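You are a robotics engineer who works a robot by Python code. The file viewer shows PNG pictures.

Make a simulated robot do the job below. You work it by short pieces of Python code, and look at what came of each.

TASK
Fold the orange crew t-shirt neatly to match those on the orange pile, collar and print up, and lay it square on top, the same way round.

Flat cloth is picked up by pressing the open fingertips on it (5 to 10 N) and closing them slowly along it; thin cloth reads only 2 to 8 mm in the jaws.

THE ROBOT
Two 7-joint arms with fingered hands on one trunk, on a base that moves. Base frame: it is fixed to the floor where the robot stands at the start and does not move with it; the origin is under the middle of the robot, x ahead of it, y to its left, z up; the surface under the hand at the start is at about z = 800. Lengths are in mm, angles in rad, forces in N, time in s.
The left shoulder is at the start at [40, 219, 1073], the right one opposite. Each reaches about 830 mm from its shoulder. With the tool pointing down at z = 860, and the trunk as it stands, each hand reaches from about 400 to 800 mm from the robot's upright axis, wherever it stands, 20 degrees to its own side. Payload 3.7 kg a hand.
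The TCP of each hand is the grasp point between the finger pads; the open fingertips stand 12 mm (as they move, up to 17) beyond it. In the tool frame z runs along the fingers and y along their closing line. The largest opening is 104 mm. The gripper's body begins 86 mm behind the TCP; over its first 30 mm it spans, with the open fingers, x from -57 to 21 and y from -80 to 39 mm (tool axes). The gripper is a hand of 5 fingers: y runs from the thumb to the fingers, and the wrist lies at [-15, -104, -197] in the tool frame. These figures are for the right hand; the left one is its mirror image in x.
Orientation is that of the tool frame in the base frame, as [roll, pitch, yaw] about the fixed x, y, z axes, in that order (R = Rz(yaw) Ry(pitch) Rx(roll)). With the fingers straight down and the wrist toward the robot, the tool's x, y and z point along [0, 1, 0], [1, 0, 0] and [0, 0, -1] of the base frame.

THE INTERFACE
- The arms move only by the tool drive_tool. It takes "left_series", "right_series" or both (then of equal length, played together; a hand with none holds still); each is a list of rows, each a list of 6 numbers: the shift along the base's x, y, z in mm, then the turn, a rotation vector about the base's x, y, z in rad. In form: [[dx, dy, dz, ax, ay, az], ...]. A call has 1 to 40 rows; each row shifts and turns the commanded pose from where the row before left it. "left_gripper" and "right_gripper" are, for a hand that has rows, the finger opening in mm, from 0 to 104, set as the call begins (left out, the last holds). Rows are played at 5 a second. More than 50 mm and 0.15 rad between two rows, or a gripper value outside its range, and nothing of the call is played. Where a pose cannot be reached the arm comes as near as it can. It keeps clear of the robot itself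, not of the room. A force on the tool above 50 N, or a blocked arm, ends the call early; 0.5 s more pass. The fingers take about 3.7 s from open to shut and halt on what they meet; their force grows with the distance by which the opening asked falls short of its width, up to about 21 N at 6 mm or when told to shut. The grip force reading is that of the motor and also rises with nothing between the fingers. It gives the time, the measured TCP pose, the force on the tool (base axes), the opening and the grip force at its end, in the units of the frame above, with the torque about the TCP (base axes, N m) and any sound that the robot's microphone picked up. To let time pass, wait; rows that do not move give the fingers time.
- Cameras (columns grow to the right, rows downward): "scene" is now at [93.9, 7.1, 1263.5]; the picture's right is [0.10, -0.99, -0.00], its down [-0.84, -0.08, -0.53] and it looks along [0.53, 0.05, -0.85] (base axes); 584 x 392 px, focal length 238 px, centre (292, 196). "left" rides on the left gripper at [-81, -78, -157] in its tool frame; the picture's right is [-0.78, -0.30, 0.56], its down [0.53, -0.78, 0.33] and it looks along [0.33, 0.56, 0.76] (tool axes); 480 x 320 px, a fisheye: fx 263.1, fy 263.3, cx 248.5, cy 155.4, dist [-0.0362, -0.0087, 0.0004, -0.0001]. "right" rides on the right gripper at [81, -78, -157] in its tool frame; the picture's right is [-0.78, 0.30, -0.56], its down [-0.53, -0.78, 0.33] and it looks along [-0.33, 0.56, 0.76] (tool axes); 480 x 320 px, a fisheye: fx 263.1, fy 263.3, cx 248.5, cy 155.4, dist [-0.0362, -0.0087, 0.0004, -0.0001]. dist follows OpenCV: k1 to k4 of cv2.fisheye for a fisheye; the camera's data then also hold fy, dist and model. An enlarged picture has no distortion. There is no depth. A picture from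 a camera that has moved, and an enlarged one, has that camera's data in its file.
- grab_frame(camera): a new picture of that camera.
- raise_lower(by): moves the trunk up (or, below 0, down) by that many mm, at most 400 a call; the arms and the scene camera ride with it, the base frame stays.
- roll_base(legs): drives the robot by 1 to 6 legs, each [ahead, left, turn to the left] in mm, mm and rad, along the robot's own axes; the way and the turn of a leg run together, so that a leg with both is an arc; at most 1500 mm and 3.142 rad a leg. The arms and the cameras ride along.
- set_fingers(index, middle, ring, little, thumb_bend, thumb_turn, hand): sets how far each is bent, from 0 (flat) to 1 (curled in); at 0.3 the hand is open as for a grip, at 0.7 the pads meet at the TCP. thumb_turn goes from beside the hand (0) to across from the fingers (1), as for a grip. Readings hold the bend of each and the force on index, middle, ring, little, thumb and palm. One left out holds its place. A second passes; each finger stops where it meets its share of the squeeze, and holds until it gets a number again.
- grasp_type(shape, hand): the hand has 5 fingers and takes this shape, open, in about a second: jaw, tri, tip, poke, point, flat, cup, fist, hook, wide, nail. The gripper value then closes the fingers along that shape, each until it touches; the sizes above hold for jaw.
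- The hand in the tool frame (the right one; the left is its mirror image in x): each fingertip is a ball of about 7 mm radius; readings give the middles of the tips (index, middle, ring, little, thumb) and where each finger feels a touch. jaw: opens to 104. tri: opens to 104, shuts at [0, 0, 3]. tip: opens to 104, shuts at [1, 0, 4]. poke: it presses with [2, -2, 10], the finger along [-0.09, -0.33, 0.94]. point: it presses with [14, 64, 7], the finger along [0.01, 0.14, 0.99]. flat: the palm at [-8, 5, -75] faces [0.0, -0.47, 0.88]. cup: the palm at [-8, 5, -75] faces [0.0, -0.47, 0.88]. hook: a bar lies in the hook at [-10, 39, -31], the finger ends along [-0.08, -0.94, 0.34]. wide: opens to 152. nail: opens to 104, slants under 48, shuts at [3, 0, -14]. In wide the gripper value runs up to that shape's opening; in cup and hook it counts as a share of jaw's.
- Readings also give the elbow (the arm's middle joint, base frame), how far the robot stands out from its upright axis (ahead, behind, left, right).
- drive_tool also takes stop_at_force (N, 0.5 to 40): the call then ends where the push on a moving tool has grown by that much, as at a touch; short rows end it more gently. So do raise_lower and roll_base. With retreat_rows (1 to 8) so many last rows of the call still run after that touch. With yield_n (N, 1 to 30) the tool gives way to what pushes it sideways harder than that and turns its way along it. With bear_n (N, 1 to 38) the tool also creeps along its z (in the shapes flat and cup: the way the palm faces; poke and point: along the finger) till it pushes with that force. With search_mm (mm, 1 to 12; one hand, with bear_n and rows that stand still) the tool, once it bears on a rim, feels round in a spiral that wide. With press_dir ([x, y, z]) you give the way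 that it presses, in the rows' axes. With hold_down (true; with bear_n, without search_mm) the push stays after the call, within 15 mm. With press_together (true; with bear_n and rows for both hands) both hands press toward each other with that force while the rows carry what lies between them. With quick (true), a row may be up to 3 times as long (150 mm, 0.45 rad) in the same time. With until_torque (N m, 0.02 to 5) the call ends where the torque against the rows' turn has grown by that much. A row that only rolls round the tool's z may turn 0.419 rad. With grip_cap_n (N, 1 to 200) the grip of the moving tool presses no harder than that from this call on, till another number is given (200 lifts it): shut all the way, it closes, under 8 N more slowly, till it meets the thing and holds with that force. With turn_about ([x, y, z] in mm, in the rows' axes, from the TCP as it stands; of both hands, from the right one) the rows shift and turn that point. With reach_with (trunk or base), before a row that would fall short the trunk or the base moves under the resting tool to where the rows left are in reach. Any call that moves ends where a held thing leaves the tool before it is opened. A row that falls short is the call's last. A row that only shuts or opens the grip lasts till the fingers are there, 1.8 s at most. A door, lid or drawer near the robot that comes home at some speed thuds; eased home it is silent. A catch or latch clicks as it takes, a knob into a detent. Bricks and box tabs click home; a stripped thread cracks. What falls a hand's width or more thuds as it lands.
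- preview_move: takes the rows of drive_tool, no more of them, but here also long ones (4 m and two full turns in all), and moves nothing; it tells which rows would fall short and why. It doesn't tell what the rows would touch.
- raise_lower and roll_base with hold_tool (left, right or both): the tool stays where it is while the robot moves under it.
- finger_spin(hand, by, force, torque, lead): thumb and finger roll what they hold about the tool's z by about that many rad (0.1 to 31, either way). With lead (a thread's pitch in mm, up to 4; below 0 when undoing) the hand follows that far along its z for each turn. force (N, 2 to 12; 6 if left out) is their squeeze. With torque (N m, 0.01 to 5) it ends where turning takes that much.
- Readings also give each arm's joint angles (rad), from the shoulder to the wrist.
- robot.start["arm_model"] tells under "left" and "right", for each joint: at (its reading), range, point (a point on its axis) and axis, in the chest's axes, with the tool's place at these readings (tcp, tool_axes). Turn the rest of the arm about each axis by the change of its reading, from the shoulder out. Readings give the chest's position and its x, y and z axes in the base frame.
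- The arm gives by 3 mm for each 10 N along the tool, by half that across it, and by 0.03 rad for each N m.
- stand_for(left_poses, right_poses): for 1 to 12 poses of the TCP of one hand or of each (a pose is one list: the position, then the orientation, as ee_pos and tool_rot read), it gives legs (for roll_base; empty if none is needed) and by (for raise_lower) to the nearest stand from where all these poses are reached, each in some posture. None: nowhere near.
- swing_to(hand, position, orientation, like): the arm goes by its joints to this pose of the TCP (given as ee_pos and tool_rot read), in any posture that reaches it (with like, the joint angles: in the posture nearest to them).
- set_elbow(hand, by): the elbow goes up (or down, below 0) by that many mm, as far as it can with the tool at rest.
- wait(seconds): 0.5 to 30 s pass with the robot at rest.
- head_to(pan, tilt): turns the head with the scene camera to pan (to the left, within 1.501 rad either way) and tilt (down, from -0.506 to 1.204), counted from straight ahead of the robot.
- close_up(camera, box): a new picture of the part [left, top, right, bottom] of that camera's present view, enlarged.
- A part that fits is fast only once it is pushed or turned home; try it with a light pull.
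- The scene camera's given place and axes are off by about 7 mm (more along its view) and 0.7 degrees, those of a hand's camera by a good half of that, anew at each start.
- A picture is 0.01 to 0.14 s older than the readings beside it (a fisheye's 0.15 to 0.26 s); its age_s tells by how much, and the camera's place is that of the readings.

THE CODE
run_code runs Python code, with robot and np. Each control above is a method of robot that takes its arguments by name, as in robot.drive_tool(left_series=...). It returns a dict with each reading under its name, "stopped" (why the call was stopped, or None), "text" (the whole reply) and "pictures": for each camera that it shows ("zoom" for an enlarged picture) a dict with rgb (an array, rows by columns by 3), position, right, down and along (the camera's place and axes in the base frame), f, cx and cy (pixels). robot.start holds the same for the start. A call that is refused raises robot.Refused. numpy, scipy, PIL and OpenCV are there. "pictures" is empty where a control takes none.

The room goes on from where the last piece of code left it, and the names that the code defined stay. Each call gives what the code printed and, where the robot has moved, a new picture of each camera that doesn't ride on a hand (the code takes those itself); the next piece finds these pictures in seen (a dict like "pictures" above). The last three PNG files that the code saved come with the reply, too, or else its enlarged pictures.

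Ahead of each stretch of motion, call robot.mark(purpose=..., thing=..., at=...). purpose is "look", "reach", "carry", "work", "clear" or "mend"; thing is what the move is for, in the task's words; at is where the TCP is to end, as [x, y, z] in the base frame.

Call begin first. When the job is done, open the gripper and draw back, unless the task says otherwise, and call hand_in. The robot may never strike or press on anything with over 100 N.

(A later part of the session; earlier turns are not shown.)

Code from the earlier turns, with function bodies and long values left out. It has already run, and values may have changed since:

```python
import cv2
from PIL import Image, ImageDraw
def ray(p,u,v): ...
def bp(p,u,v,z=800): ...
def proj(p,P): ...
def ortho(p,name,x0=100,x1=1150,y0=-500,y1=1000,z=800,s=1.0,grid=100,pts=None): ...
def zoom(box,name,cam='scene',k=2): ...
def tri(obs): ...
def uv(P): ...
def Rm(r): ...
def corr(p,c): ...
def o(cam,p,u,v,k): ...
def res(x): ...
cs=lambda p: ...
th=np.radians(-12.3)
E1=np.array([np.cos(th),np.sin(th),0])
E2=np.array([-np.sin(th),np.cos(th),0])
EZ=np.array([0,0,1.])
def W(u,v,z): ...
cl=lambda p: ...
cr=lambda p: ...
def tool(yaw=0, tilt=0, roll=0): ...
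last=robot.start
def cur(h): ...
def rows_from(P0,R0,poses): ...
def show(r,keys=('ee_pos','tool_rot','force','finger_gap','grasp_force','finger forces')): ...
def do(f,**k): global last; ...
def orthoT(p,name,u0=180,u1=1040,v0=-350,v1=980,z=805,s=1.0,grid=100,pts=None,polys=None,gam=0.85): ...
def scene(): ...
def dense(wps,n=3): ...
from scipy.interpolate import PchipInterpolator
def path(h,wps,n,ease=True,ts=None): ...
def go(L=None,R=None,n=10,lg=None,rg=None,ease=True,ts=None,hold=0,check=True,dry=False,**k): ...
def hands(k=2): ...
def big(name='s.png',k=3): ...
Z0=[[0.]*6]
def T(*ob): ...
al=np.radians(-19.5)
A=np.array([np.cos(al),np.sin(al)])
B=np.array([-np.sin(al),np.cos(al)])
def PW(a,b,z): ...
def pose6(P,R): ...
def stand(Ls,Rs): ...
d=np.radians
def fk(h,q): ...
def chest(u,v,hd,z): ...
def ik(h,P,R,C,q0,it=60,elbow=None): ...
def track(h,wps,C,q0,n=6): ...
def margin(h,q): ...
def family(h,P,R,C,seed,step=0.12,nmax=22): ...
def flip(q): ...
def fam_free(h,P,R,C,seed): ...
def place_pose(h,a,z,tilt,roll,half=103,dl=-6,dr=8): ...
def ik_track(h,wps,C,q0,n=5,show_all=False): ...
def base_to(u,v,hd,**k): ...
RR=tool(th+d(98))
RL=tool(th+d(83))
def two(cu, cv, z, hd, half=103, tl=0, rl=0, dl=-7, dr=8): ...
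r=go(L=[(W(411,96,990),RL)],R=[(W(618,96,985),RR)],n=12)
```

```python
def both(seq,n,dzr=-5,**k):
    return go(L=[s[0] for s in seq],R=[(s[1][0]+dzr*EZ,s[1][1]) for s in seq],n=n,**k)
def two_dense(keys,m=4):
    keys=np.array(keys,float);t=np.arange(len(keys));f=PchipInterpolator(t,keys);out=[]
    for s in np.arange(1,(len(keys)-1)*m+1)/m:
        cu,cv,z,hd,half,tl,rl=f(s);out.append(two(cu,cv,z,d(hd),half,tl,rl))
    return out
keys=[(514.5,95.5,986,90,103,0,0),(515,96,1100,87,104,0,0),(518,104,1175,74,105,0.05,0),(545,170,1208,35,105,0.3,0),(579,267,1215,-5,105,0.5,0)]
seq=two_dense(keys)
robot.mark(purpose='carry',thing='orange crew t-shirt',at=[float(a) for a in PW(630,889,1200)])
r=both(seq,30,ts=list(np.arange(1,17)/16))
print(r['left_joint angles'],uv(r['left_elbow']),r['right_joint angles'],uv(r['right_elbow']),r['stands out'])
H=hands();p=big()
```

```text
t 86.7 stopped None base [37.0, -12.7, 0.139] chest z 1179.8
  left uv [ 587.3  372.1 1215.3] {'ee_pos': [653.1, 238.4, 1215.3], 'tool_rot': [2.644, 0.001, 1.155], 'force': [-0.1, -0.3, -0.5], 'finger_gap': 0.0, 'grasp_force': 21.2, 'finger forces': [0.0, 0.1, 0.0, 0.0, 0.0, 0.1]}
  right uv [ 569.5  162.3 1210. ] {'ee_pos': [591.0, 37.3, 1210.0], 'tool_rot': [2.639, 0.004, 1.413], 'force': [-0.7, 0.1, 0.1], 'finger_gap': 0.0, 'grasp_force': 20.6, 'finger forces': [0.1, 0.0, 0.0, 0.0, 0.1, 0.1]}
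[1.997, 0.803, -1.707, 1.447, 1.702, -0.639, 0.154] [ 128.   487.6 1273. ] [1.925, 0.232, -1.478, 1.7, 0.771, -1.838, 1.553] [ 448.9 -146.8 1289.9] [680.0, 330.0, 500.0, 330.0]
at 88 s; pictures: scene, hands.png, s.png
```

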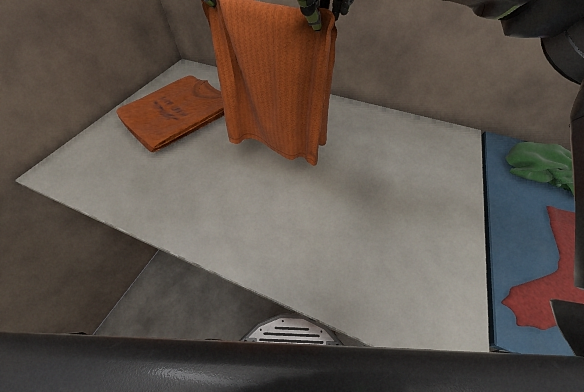

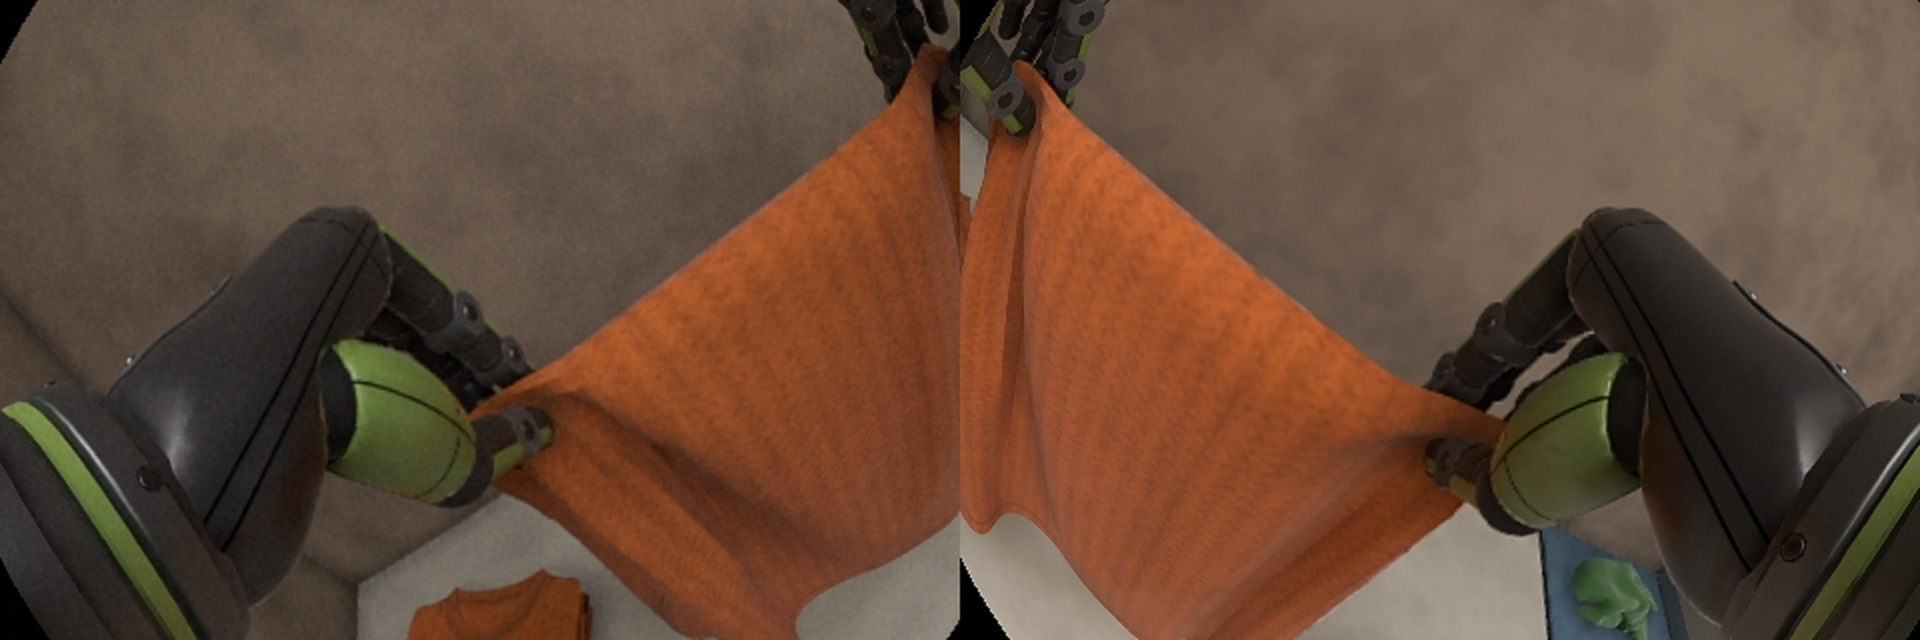

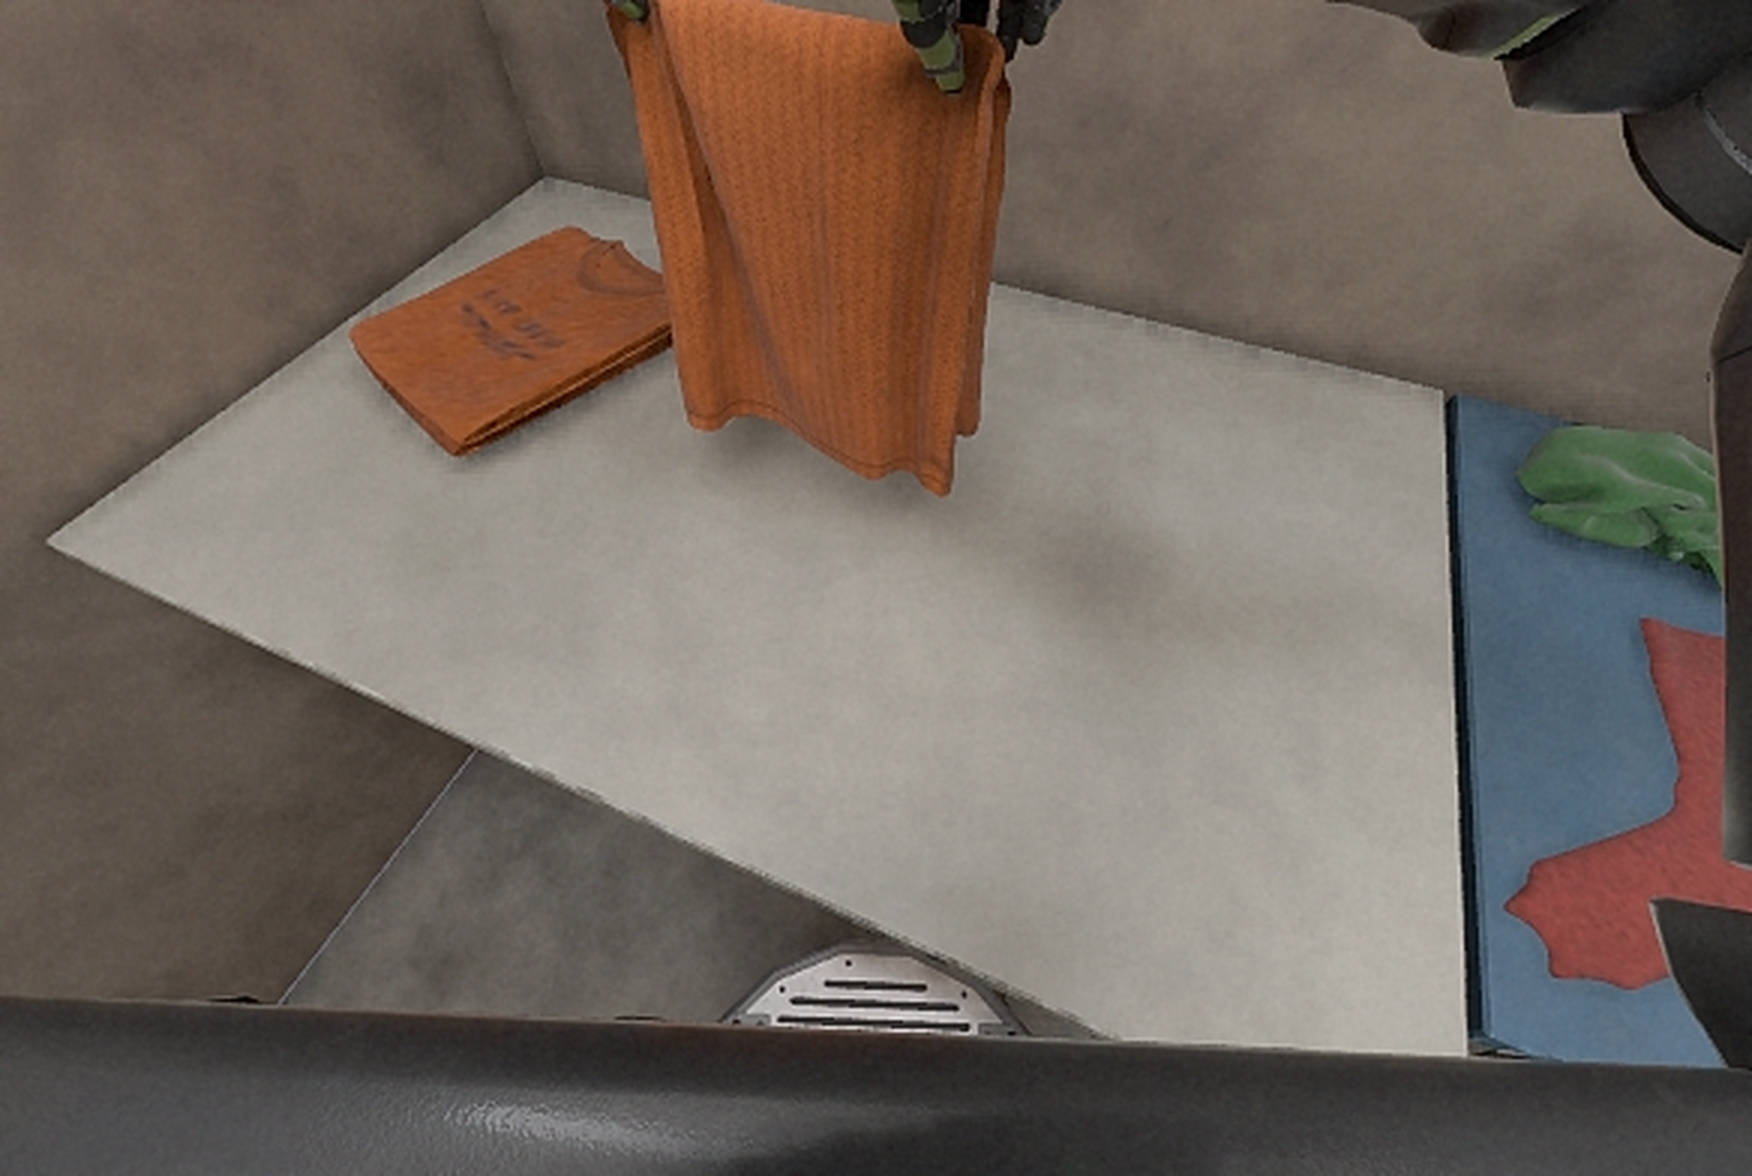

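```python
X,e=tri([(p,703/3,430/3),(H['right'],22/2,531/2)]);print('hem left',uv(X),e)
X,e=tri([(p,755/3,416/3),(H['left'],800/2,612/2),(H['right'],55/2,514/2)]);print('hem wave',uv(X),e)
print(uv(bp(p,945/3,495/3,X[2])),uv(bp(p,968/3,436/3,X[2])))
r=do('set_elbow',hand='left',by=-220)
print(r['text'][:300]);print(r['left_joint angles'],uv(r['left_elbow']),r['stands out'])
```

```text
hem left [521.1 352.6 910.8] [5.7 5.7]
hem wave [566.  337.7 891.7] [4.6 3.7 2.5]
[546.4 132.6 891.7] [624.3 137.8 891.7]
t 90.3 stopped None base [37.0, -12.7, 0.139] chest z 1180.3
  left uv [ 587.8  371.2 1214.4] {'ee_pos': [653.4, 237.5, 1214.4], 'tool_rot': [2.648, 0.005, 1.153], 'force': [0.0, -0.2, -0.4], 'finger_gap': 0.0, 'grasp_force': 20.9, 'finger forces': [0.1, 0.0, 0.0, 0.0, 0.1, 0.0]}
  right uv [ 569.5  162.3 1210. ] {'ee_pos': [591.0, 37.3, 1210.0], 'tool_rot': [2.639, 0.004, 1.413], 'force': [-0.7, 0.3, -0.2], 'finger_gap': 0.0, 'grasp_force': 20.7, 'finger forces': [0.0, 0.0, 0.1, 0.0, 0.0, 0.0]}
time_s: 90.3
left_ee_pos: [653.4, 237.5, 1214.4]
left_tool_rot: [2.648, 0.005, 1.153]
left_force: [0.0, -0.2, -0.4]
left_wrist_torque: [0.03, 0.07, 0.01]
left_finger_gap: 0.0
left_grasp_force: 20.9
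left_shape: jaw
left_bend: [0.69, 0.71, 0.72, 0.72, 0.66, 0.99]
left_finger forces: [0.1, 0.0, 0.0, 0.
[1.218, 0.239, -0.108, 1.445, 0.754, -1.531, -0.188] [ 254.3  383.1 1091. ] [680.0, 330.0, 350.0, 330.0]
at 90 s; pictures: scene
```

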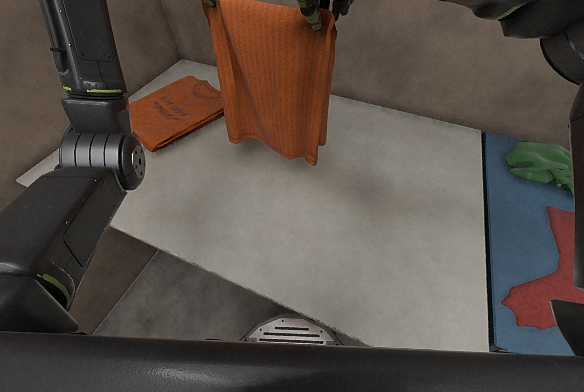

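```python
def lay_pose(a,z,tl,rl,b=889,half=105,hd=0):
    c=a*A+b*B;return two(c[0],c[1],z,al+hd,half,tl,rl)
def Cnow(): return (np.array(last['chest position']),np.array(last['chest axes']).T)
def emu(seqs,C2,n=3):
    C1_=Cnow();f=lambda P,R:(C1_[0]+C1_[1]@(C2[1].T@(P-C2[0])),C1_[1]@C2[1].T@R)
    Lw=[cur('left')]+[f(*s[0]) for s in seqs];Rw=[cur('right')]+[f(s[1][0]-5*EZ,s[1][1]) for s in seqs]
    pv=robot.preview_move(left_series=rows_from(*cur('left'),dense(Lw,n)[1:]),right_series=rows_from(*cur('right'),dense(Rw,n)[1:]));print([l[:300] for l in pv['text'].split('\n') if 'fingertips' not in l])
lay=[(625,1210,0.7,0.03),(630,1160,0.7,0.05),(560,1120,0.6,0.1),(430,1012,0.4,0.18),(330,928,0.25,0.22),(252,864,0.12,0.24)]
for (u0,v0,hd) in [(165,470,6),(150,490,2),(175,450,10)]:
    C2=chest(u0,v0,d(hd),1180);C1_=Cnow();print(u0,v0,hd)
    seqs=[lay_pose(*x) for x in lay]
    for i,h in enumerate(('left','right')):
        P_,R_=cur(h);st=(C2[0]+C2[1]@(C1_[1].T@(P_-C1_[0])),C2[1]@C1_[1].T@R_)
        ik_track(h,[st]+[s[i] for s in seqs],C2,last[h+'_joint angles'])
    emu(seqs,C2)
```

```text
165 470 6
     left [ 790.  700. 1215.] e=0 m=0.48 [ 1.22  0.24 -0.11  1.44  0.75 -1.53 -0.19] el [ 471.  796. 1092.] wr [ 630.  796. 1339.]
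     left [ 921.  728. 1210.] e=0 m=0.56 [ 1.42  0.16 -0.05  0.73  0.85 -1.01 -0.66] el [ 489.  774. 1151.] wr [ 740.  829. 1294.]
     left [ 926.  727. 1160.] e=0 m=0.55 [ 1.3   0.15 -0.05  0.8   0.86 -0.95 -0.7 ] el [ 484.  772. 1114.] wr [ 742.  824. 1244.]
     left [ 860.  750. 1120.] e=0 m=0.65 [ 1.05  0.25 -0.06  1.25  0.77 -1.15 -0.5 ] el [ 451.  798. 1045.] wr [ 680.  834. 1224.]
     left [ 737.  793. 1012.] e=0 m=0.68 [ 0.63  0.42  0.01  1.75  0.76 -1.33 -0.41] el [355. 841. 957.] wr [ 573.  852. 1152.]
     left [643. 827. 928.] e=0 m=0.54 [ 0.27  0.52  0.13  1.98  0.79 -1.35 -0.45] el [258. 862. 921.] wr [ 496.  868. 1092.]
     left [569. 853. 864.] e=0 m=0.44 [-0.02  0.56  0.24  2.07  0.8  -1.31 -0.52] el [180. 865. 912.] wr [ 441.  881. 1045.]
     right [ 720.  502. 1211.] e=0 m=0.17 [ 1.92  0.23 -1.48  1.7   0.77 -1.84  1.55] el [ 526.  234. 1289.] wr [ 534.  524. 1333.]
     right [ 851.  530. 1210.] e=0 m=0.49 [ 1.85  0.09 -1.61  1.23  0.5  -1.45  1.49] el [ 534.  280. 1266.] wr [ 644.  551. 1293.]
     right [ 856.  529. 1160.] e=0 m=0.52 [ 1.77  0.12 -1.66  1.28  0.43 -1.42  1.58] el [ 541.  273. 1240.] wr [ 648.  546. 1243.]
     right [ 790.  552. 1120.] e=0 m=0.42 [ 1.73  0.13 -1.63  1.51  0.48 -1.58  1.69] el [ 543.  268. 1227.] wr [ 590.  557. 1222.]
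     right [ 667.  596. 1012.] e=0 m=0.21 [ 1.54  0.05 -1.64  1.77  0.5  -1.79  1.96] el [ 545.  293. 1167.] wr [ 490.  580. 1148.]
     right [573. 629. 928.] e=0 m=0.12 [ 1.35 -0.07 -1.71  1.83  0.47 -1.88  2.16] el [ 529.  332. 1107.] wr [ 416.  602. 1086.]
     right [499. 655. 864.] e=0 m=0.12 [ 1.18 -0.18 -1.78  1.79  0.44 -1.89  2.29] el [ 503.  362. 1057.] wr [ 363.  620. 1038.]
['every row is in reach']
150 490 2
     left [ 789.  676. 1215.] e=0 m=0.48 [ 1.22  0.24 -0.11  1.44  0.75 -1.53 -0.19] el [ 478.  794. 1092.] wr [ 636.  782. 1339.]
     left [ 921.  728. 1210.] e=0 m=0.60 [ 1.39  0.2  -0.04  0.78  0.81 -1.01 -0.61] el [ 491.  784. 1144.] wr [ 740.  829. 1294.]
     left [ 926.  727. 1160.] e=0 m=0.60 [ 1.28  0.19 -0.04  0.84  0.82 -0.95 -0.65] el [ 486.  782. 1109.] wr [ 742.  824. 1244.]
     left [ 860.  750. 1120.] e=0 m=0.69 [ 1.03  0.29 -0.05  1.28  0.74 -1.15 -0.46] el [ 453.  809. 1041.] wr [ 680.  834. 1224.]
     left [ 737.  793. 1012.] e=0 m=0.68 [ 0.6   0.45  0.03  1.78  0.73 -1.33 -0.36] el [357. 854. 954.] wr [ 573.  852. 1152.]
     left [643. 827. 928.] e=0 m=0.50 [ 0.23  0.53  0.16  2.01  0.75 -1.35 -0.39] el [259. 877. 919.] wr [ 496.  868. 1092.]
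     left [569. 853. 864.] e=0 m=0.40 [-0.06  0.55  0.27  2.11  0.76 -1.31 -0.47] el [180. 882. 911.] wr [ 441.  881. 1045.]
     right [ 706.  484. 1211.] e=0 m=0.17 [ 1.92  0.23 -1.48  1.7   0.77 -1.84  1.55] el [ 494.  230. 1289.] wr [ 522.  518. 1333.]
     right [ 851.  530. 1210.] e=0 m=0.43 [ 1.83  0.03 -1.6   1.13  0.5  -1.35  1.45] el [ 505.  295. 1262.] wr [ 644.  551. 1293.]
     right [ 856.  529. 1160.] e=0 m=0.46 [ 1.75  0.05 -1.65  1.18  0.43 -1.32  1.54] el [ 512.  286. 1236.] wr [ 648.  546. 1243.]
     right [ 790.  552. 1120.] e=0 m=0.49 [ 1.72  0.09 -1.62  1.44  0.47 -1.49  1.65] el [ 514.  274. 1225.] wr [ 590.  557. 1222.]
     right [ 667.  596. 1012.] e=0 m=0.30 [ 1.54  0.05 -1.64  1.74  0.48 -1.71  1.91] el [ 516.  289. 1168.] wr [ 490.  580. 1148.]
     right [573. 629. 928.] e=0 m=0.20 [ 1.35 -0.06 -1.71  1.82  0.46 -1.81  2.11] el [ 505.  323. 1109.] wr [ 416.  602. 1086.]
     right [499. 655. 864.] e=0 m=0.18 [ 1.19 -0.16 -1.78  1.81  0.43 -1.83  2.24] el [ 483.  353. 1060.] wr [ 363.  620. 1038.]
['every row is in reach']
175 450 10
     left [ 782.  723. 1215.] e=0 m=0.48 [ 1.22  0.24 -0.11  1.44  0.75 -1.53 -0.19] el [ 458.  796. 1092.] wr [ 616.  807. 1339.]
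     left [ 921.  728. 1210.] e=0 m=0.52 [ 1.47  0.11 -0.05  0.61  0.9  -0.99 -0.75] el [ 483.  762. 1168.] wr [ 740.  829. 1294.]
     left [ 926.  727. 1160.] e=0 m=0.51 [ 1.35  0.11 -0.05  0.69  0.91 -0.94 -0.78] el [ 480.  760. 1130.] wr [ 742.  824. 1244.]
     left [ 860.  750. 1120.] e=0 m=0.61 [ 1.09  0.21 -0.08  1.18  0.81 -1.14 -0.56] el [ 447.  786. 1053.] wr [ 680.  834. 1224.]
     left [ 737.  793. 1012.] e=0 m=0.68 [ 0.67  0.39 -0.03  1.69  0.79 -1.33 -0.46] el [352. 826. 962.] wr [ 573.  852. 1152.]
     left [643. 827. 928.] e=0 m=0.60 [ 0.33  0.51  0.08  1.92  0.82 -1.35 -0.5 ] el [257. 845. 924.] wr [ 496.  868. 1092.]
     left [569. 853. 864.] e=0 m=0.50 [ 0.05  0.56  0.19  2.01  0.83 -1.31 -0.58] el [180. 849. 914.] wr [ 441.  881. 1045.]
     right [ 726.  521. 1211.] e=0 m=0.17 [ 1.92  0.23 -1.48  1.7   0.77 -1.84  1.55] el [ 552.  240. 1289.] wr [ 539.  530. 1333.]
     right [ 851.  530. 1210.] e=0 m=0.48 [ 1.86  0.13 -1.62  1.29  0.51 -1.53  1.52] el [ 557.  272. 1268.] wr [ 644.  551. 1293.]
     right [ 856.  529. 1160.] e=0 m=0.50 [ 1.78  0.16 -1.67  1.35  0.44 -1.51  1.61] el [ 564.  264. 1243.] wr [ 648.  546. 1243.]
     right [ 790.  552. 1120.] e=0 m=0.35 [ 1.73  0.16 -1.64  1.55  0.49 -1.66  1.72] el [ 567.  265. 1229.] wr [ 590.  557. 1222.]
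     right [ 667.  596. 1012.] e=0 m=0.15 [ 1.53  0.06 -1.64  1.79  0.51 -1.86  2.  ] el [ 566.  298. 1167.] wr [ 490.  580. 1148.]
     right [573. 629. 928.] e=0 m=0.07 [ 1.34 -0.08 -1.7   1.82  0.48 -1.94  2.2 ] el [ 547.  340. 1105.] wr [ 416.  602. 1086.]
     right [499. 655. 864.] e=0 m=0.08 [ 1.17 -0.2  -1.77  1.77  0.45 -1.93  2.33] el [ 517.  370. 1056.] wr [ 363.  620. 1038.]
['every row is in reach']
at 91 s; pictures: scene
```

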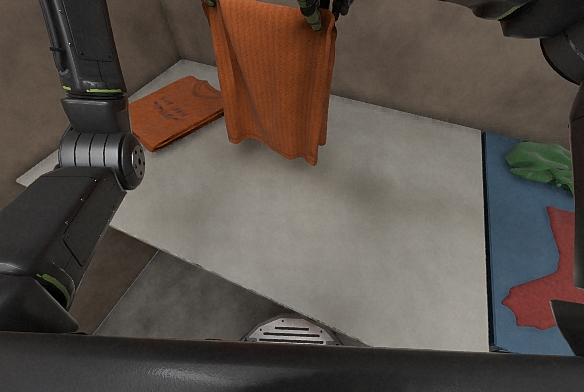

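```python
robot.mark(purpose='carry',thing='orange crew t-shirt',at=[float(a) for a in PW(630,889,1200)])
r=base_to(155,466,d(4))
print(uv(r['left_elbow']))
H=hands();p=big()
```

```text
t 94.3 stopped None base [245.4, 427.6, -0.134] chest z 1180.4
  left uv [ 779.1  683.9 1214.6] {'ee_pos': [906.9, 502.2, 1214.6], 'tool_rot': [2.648, 0.004, 0.874], 'force': [0.1, -0.2, -0.6], 'finger_gap': 0.0, 'grasp_force': 20.9, 'finger forces': [0.0, 0.0, 0.0, 0.1, 0.0, 0.0]}
  right uv [ 703.8  488.3 1209.5] {'ee_pos': [791.7, 327.2, 1209.5], 'tool_rot': [2.639, 0.005, 1.133], 'force': [-0.5, 0.2, -0.1], 'finger_gap': 0.0, 'grasp_force': 21.1, 'finger forces': [0.0, 0.0, 0.1, 0.0, 0.1, 0.0]}
leg [213.15 437.07  -0.28] base uv [148.7 470.1   0. ] 4.6 [680.0, 330.0, 350.0, 330.0]
[ 460.8  787.2 1092. ]
at 95 s; pictures: scene, hands.png, s.png
```

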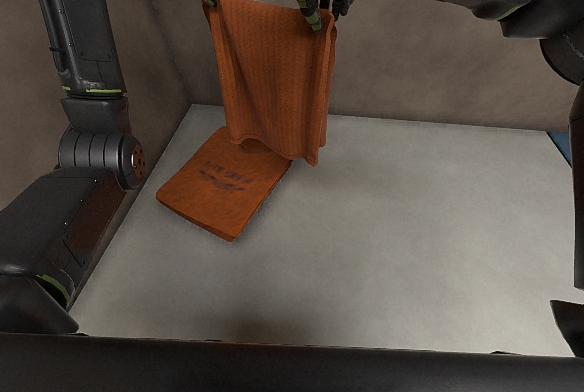

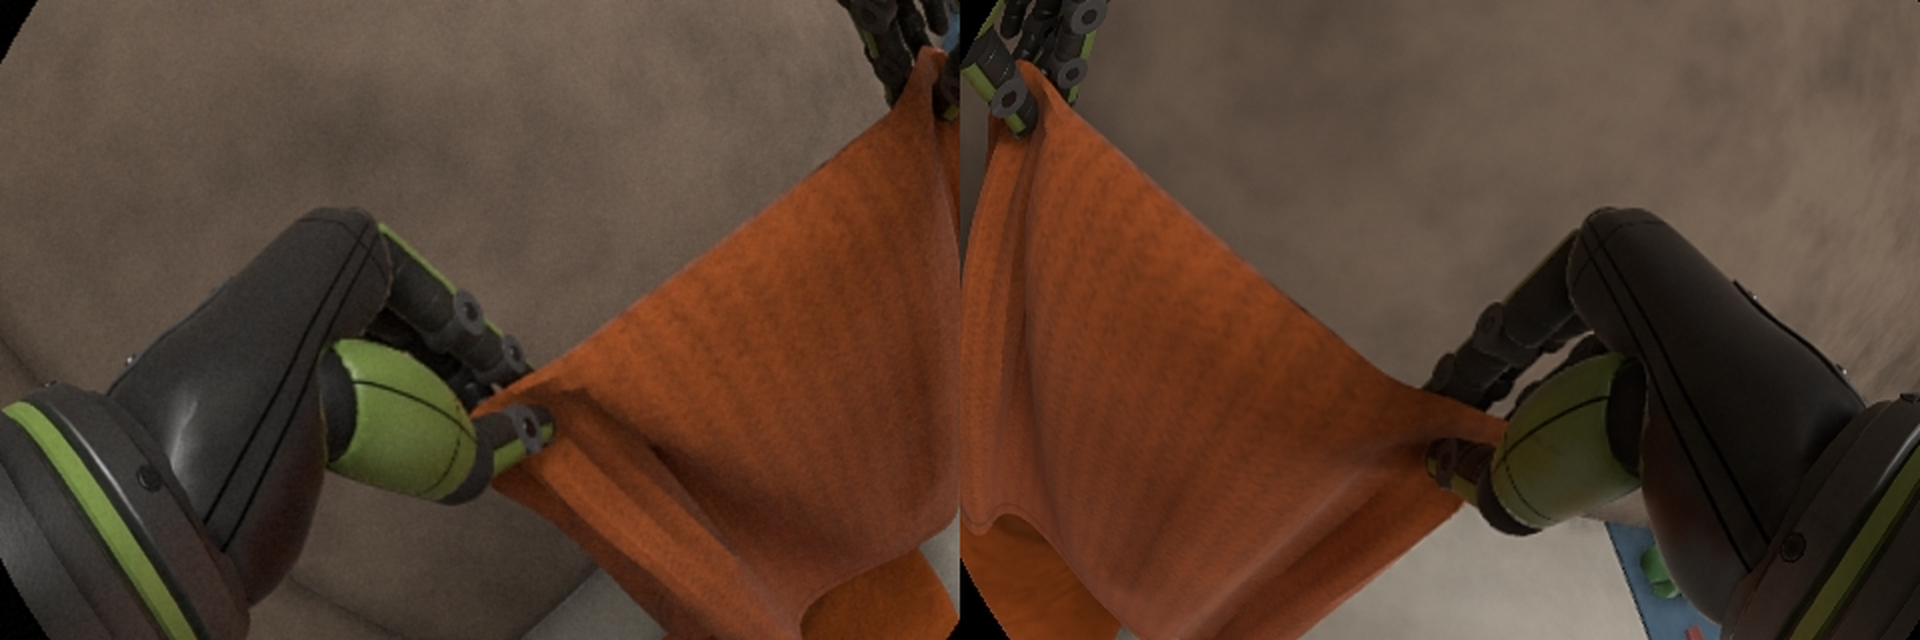

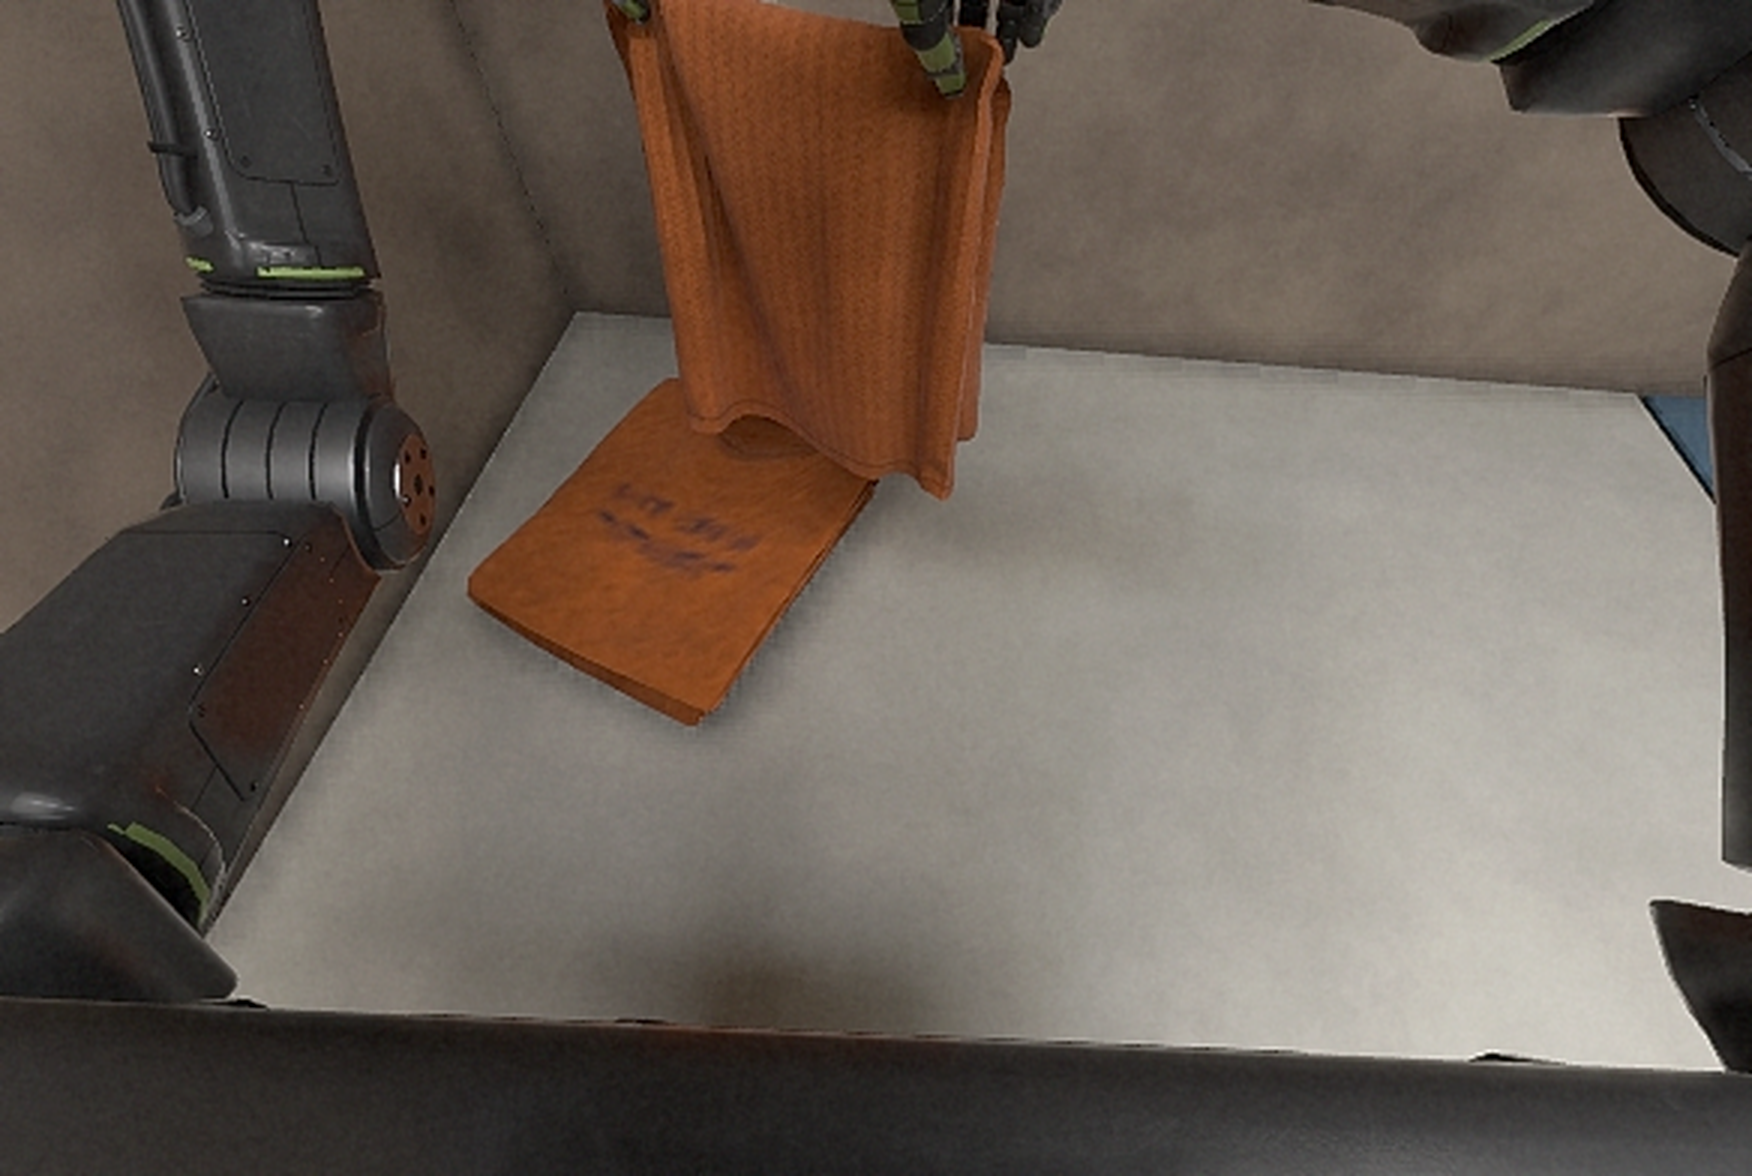

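```python
def ab(P): q=uv(P);return np.array([q[:2]@A,q[:2]@B,q[2]]).round(1)
def orthoP(p,name,z=840,a0=170,a1=680,b0=680,b1=1100,s=2.2,box=True,gam=0.75):
    As=np.arange(a1,a0,-1/s);Bs=np.arange(b1,b0,-1/s);AA,BB=np.meshgrid(As,Bs,indexing='ij')
    U=AA*A[0]+BB*B[0];V=AA*A[1]+BB*B[1];P=U[...,None]*E1+V[...,None]*E2+z*EZ
    m=(proj(p,P)-0.5).astype(np.float32);im=cv2.remap(p['rgb'],m[...,0],m[...,1],cv2.INTER_CUBIC)
    I=Image.fromarray(np.clip(255*(im/255.)**gam*1.1,0,255).astype(np.uint8));dr=ImageDraw.Draw(I,'RGBA')
    X=lambda a,b:((b1-b)*s,(a1-a)*s)
    for a in range(200,a1,50): dr.line([X(a,b1),X(a,b0)],fill=(0,255,255,50));dr.text(X(a,b1),str(a),fill=(255,255,0))
    for b in range(700,b1,50): dr.line([X(a1,b),X(a0,b)],fill=(0,255,255,50));dr.text(X(a1,b),str(b),fill=(255,255,0))
    if box: dr.line([X(230,753),X(546,753),X(583,817),X(583,968),X(546,1026),X(230,1026),X(230,753)],fill=(0,255,0,200))
    I.save(name)
zz=cs(zoom([140,110,340,250],'z'));ppile=zz
orthoP(zz,'op.png',z=838)
print('wall',[uv(bp(p,x_/3,y_/3,800)) for x_,y_ in[(577,312),(430,545),(215,925),(1640,395)]])
X,e=tri([(p,705/3,433/3),(H['right'],20/2,529/2)]);print('hem left',ab(X),e,ab(cur('left')[0]),ab(cur('right')[0]))
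print(ab(bp(p,945/3,499/3,898)),ab(bp(p,875/3,478/3,898)),ab(bp(p,755/3,416/3,898)),ab(bp(p,705/3,433/3,898)),ab(bp(p,968/3,440/3,898)))
```

```text
wall [array([1015.8,  962.3,  800. ]), array([627.5, 971.8, 800. ]), array([277.2, 962.5, 800. ]), array([1010.1, -335.3,  800. ])]
hem left [443.4 885.1 903.5] [4.2 4.2] [ 506.1  904.7 1214.6] [ 500.4  695.2 1209.5]
[469.8 660.  898. ] [464.8 725.4 898. ] [485.5 863.2 898. ] [445.2 892.7 898. ] [545.6 669.6 898. ]
at 96 s; pictures: z.png, op.png
```

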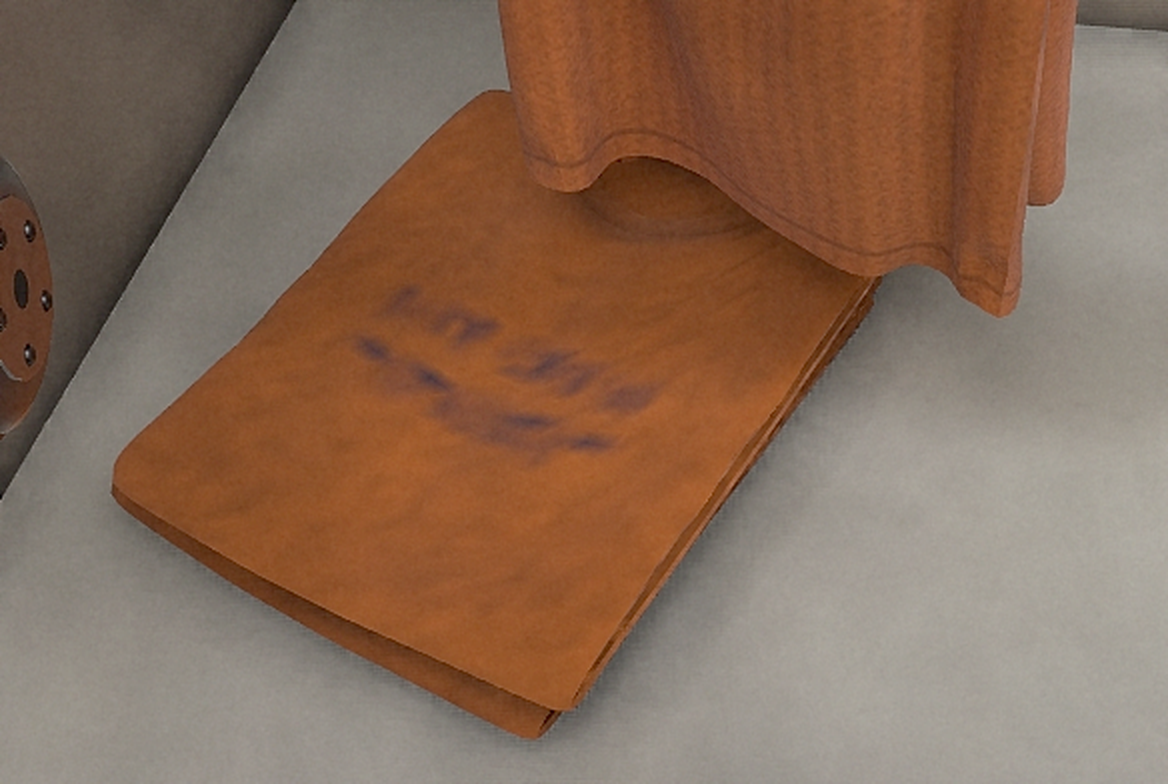

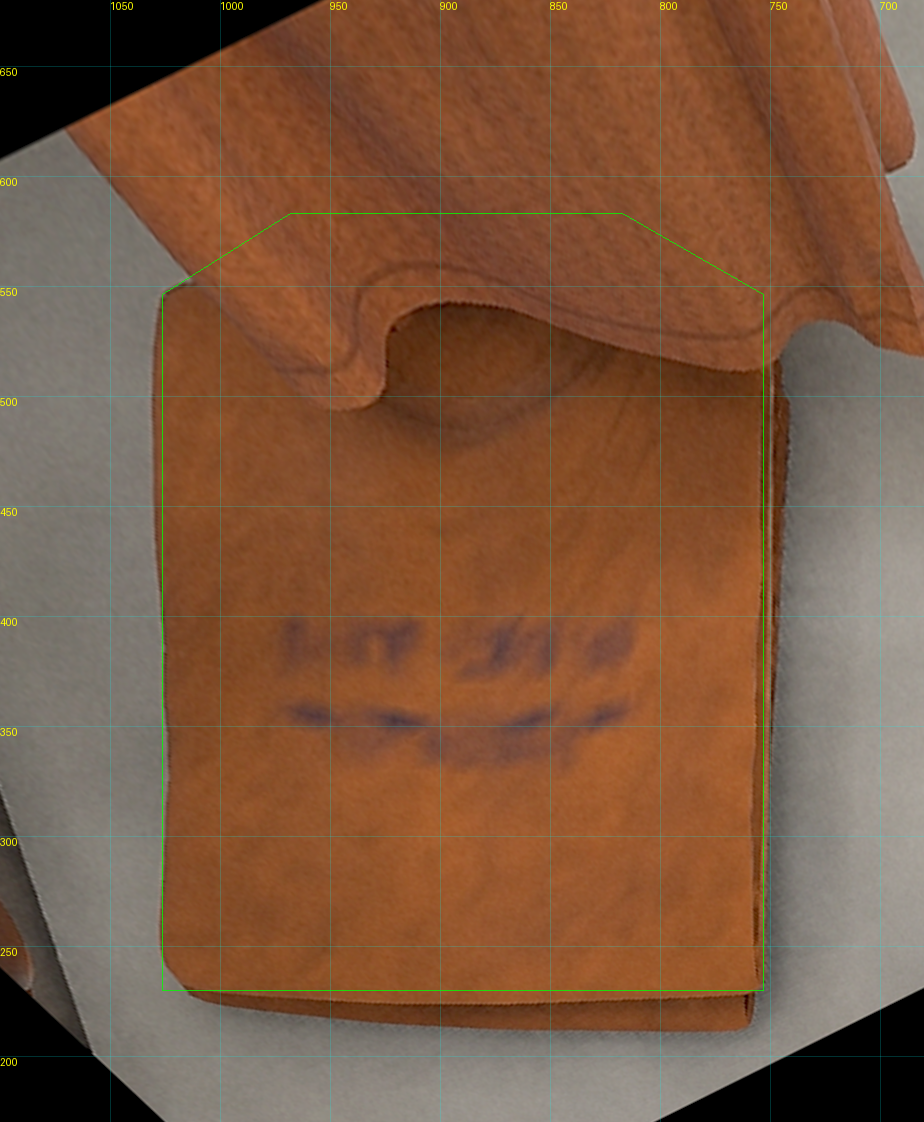

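```python
def lay_seq(keys,m=3):
    keys=np.array(keys,float);t=np.arange(len(keys));f=PchipInterpolator(t,keys)
    return [lay_pose(a,z,tl,rl,b,half) for a,z,tl,rl,b,half in f(np.arange(1,(len(keys)-1)*m+1)/m)]
robot.mark(purpose='carry',thing='orange crew t-shirt',at=[float(a) for a in PW(250,891,862)])
seq=lay_seq([(503,1214,0.5,0,800,105),(585,1208,0.65,0.02,870,107),(632,1180,0.72,0.04,891,109),(638,1152,0.72,0.04,891,109)])
r=both(seq,14)
print(r['left_joint angles'],uv(r['left_elbow']),r['stands out'])
H=hands();p=big();zz=cs(zoom([150,50,350,200],'z'))
```

```text
t 99.3 stopped None base [245.4, 427.7, -0.134] chest z 1180.5
  left uv [ 935.5  729.7 1151.6] {'ee_pos': [1069.5, 513.7, 1151.6], 'tool_rot': [2.421, -0.029, 0.917], 'force': [-0.3, -0.7, -0.8], 'finger_gap': 0.0, 'grasp_force': 21.0, 'finger forces': [0.1, 0.0, 0.1, 0.1, 0.0, 0.0]}
  right uv [ 862.6  523.9 1147.2] {'ee_pos': [954.4, 328.1, 1147.2], 'tool_rot': [2.422, -0.03, 1.183], 'force': [-0.5, 1.0, 0.4], 'finger_gap': 0.0, 'grasp_force': 21.0, 'finger forces': [0.0, 0.0, 0.0, 0.0, 0.0, 0.0]}
[1.382, 0.162, -0.005, 0.569, 0.935, -0.869, -0.864] [ 477.6  766.1 1141. ] [830.0, 330.0, 370.0, 290.0]
at 100 s; pictures: scene, hands.png, s.png, z.png
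```

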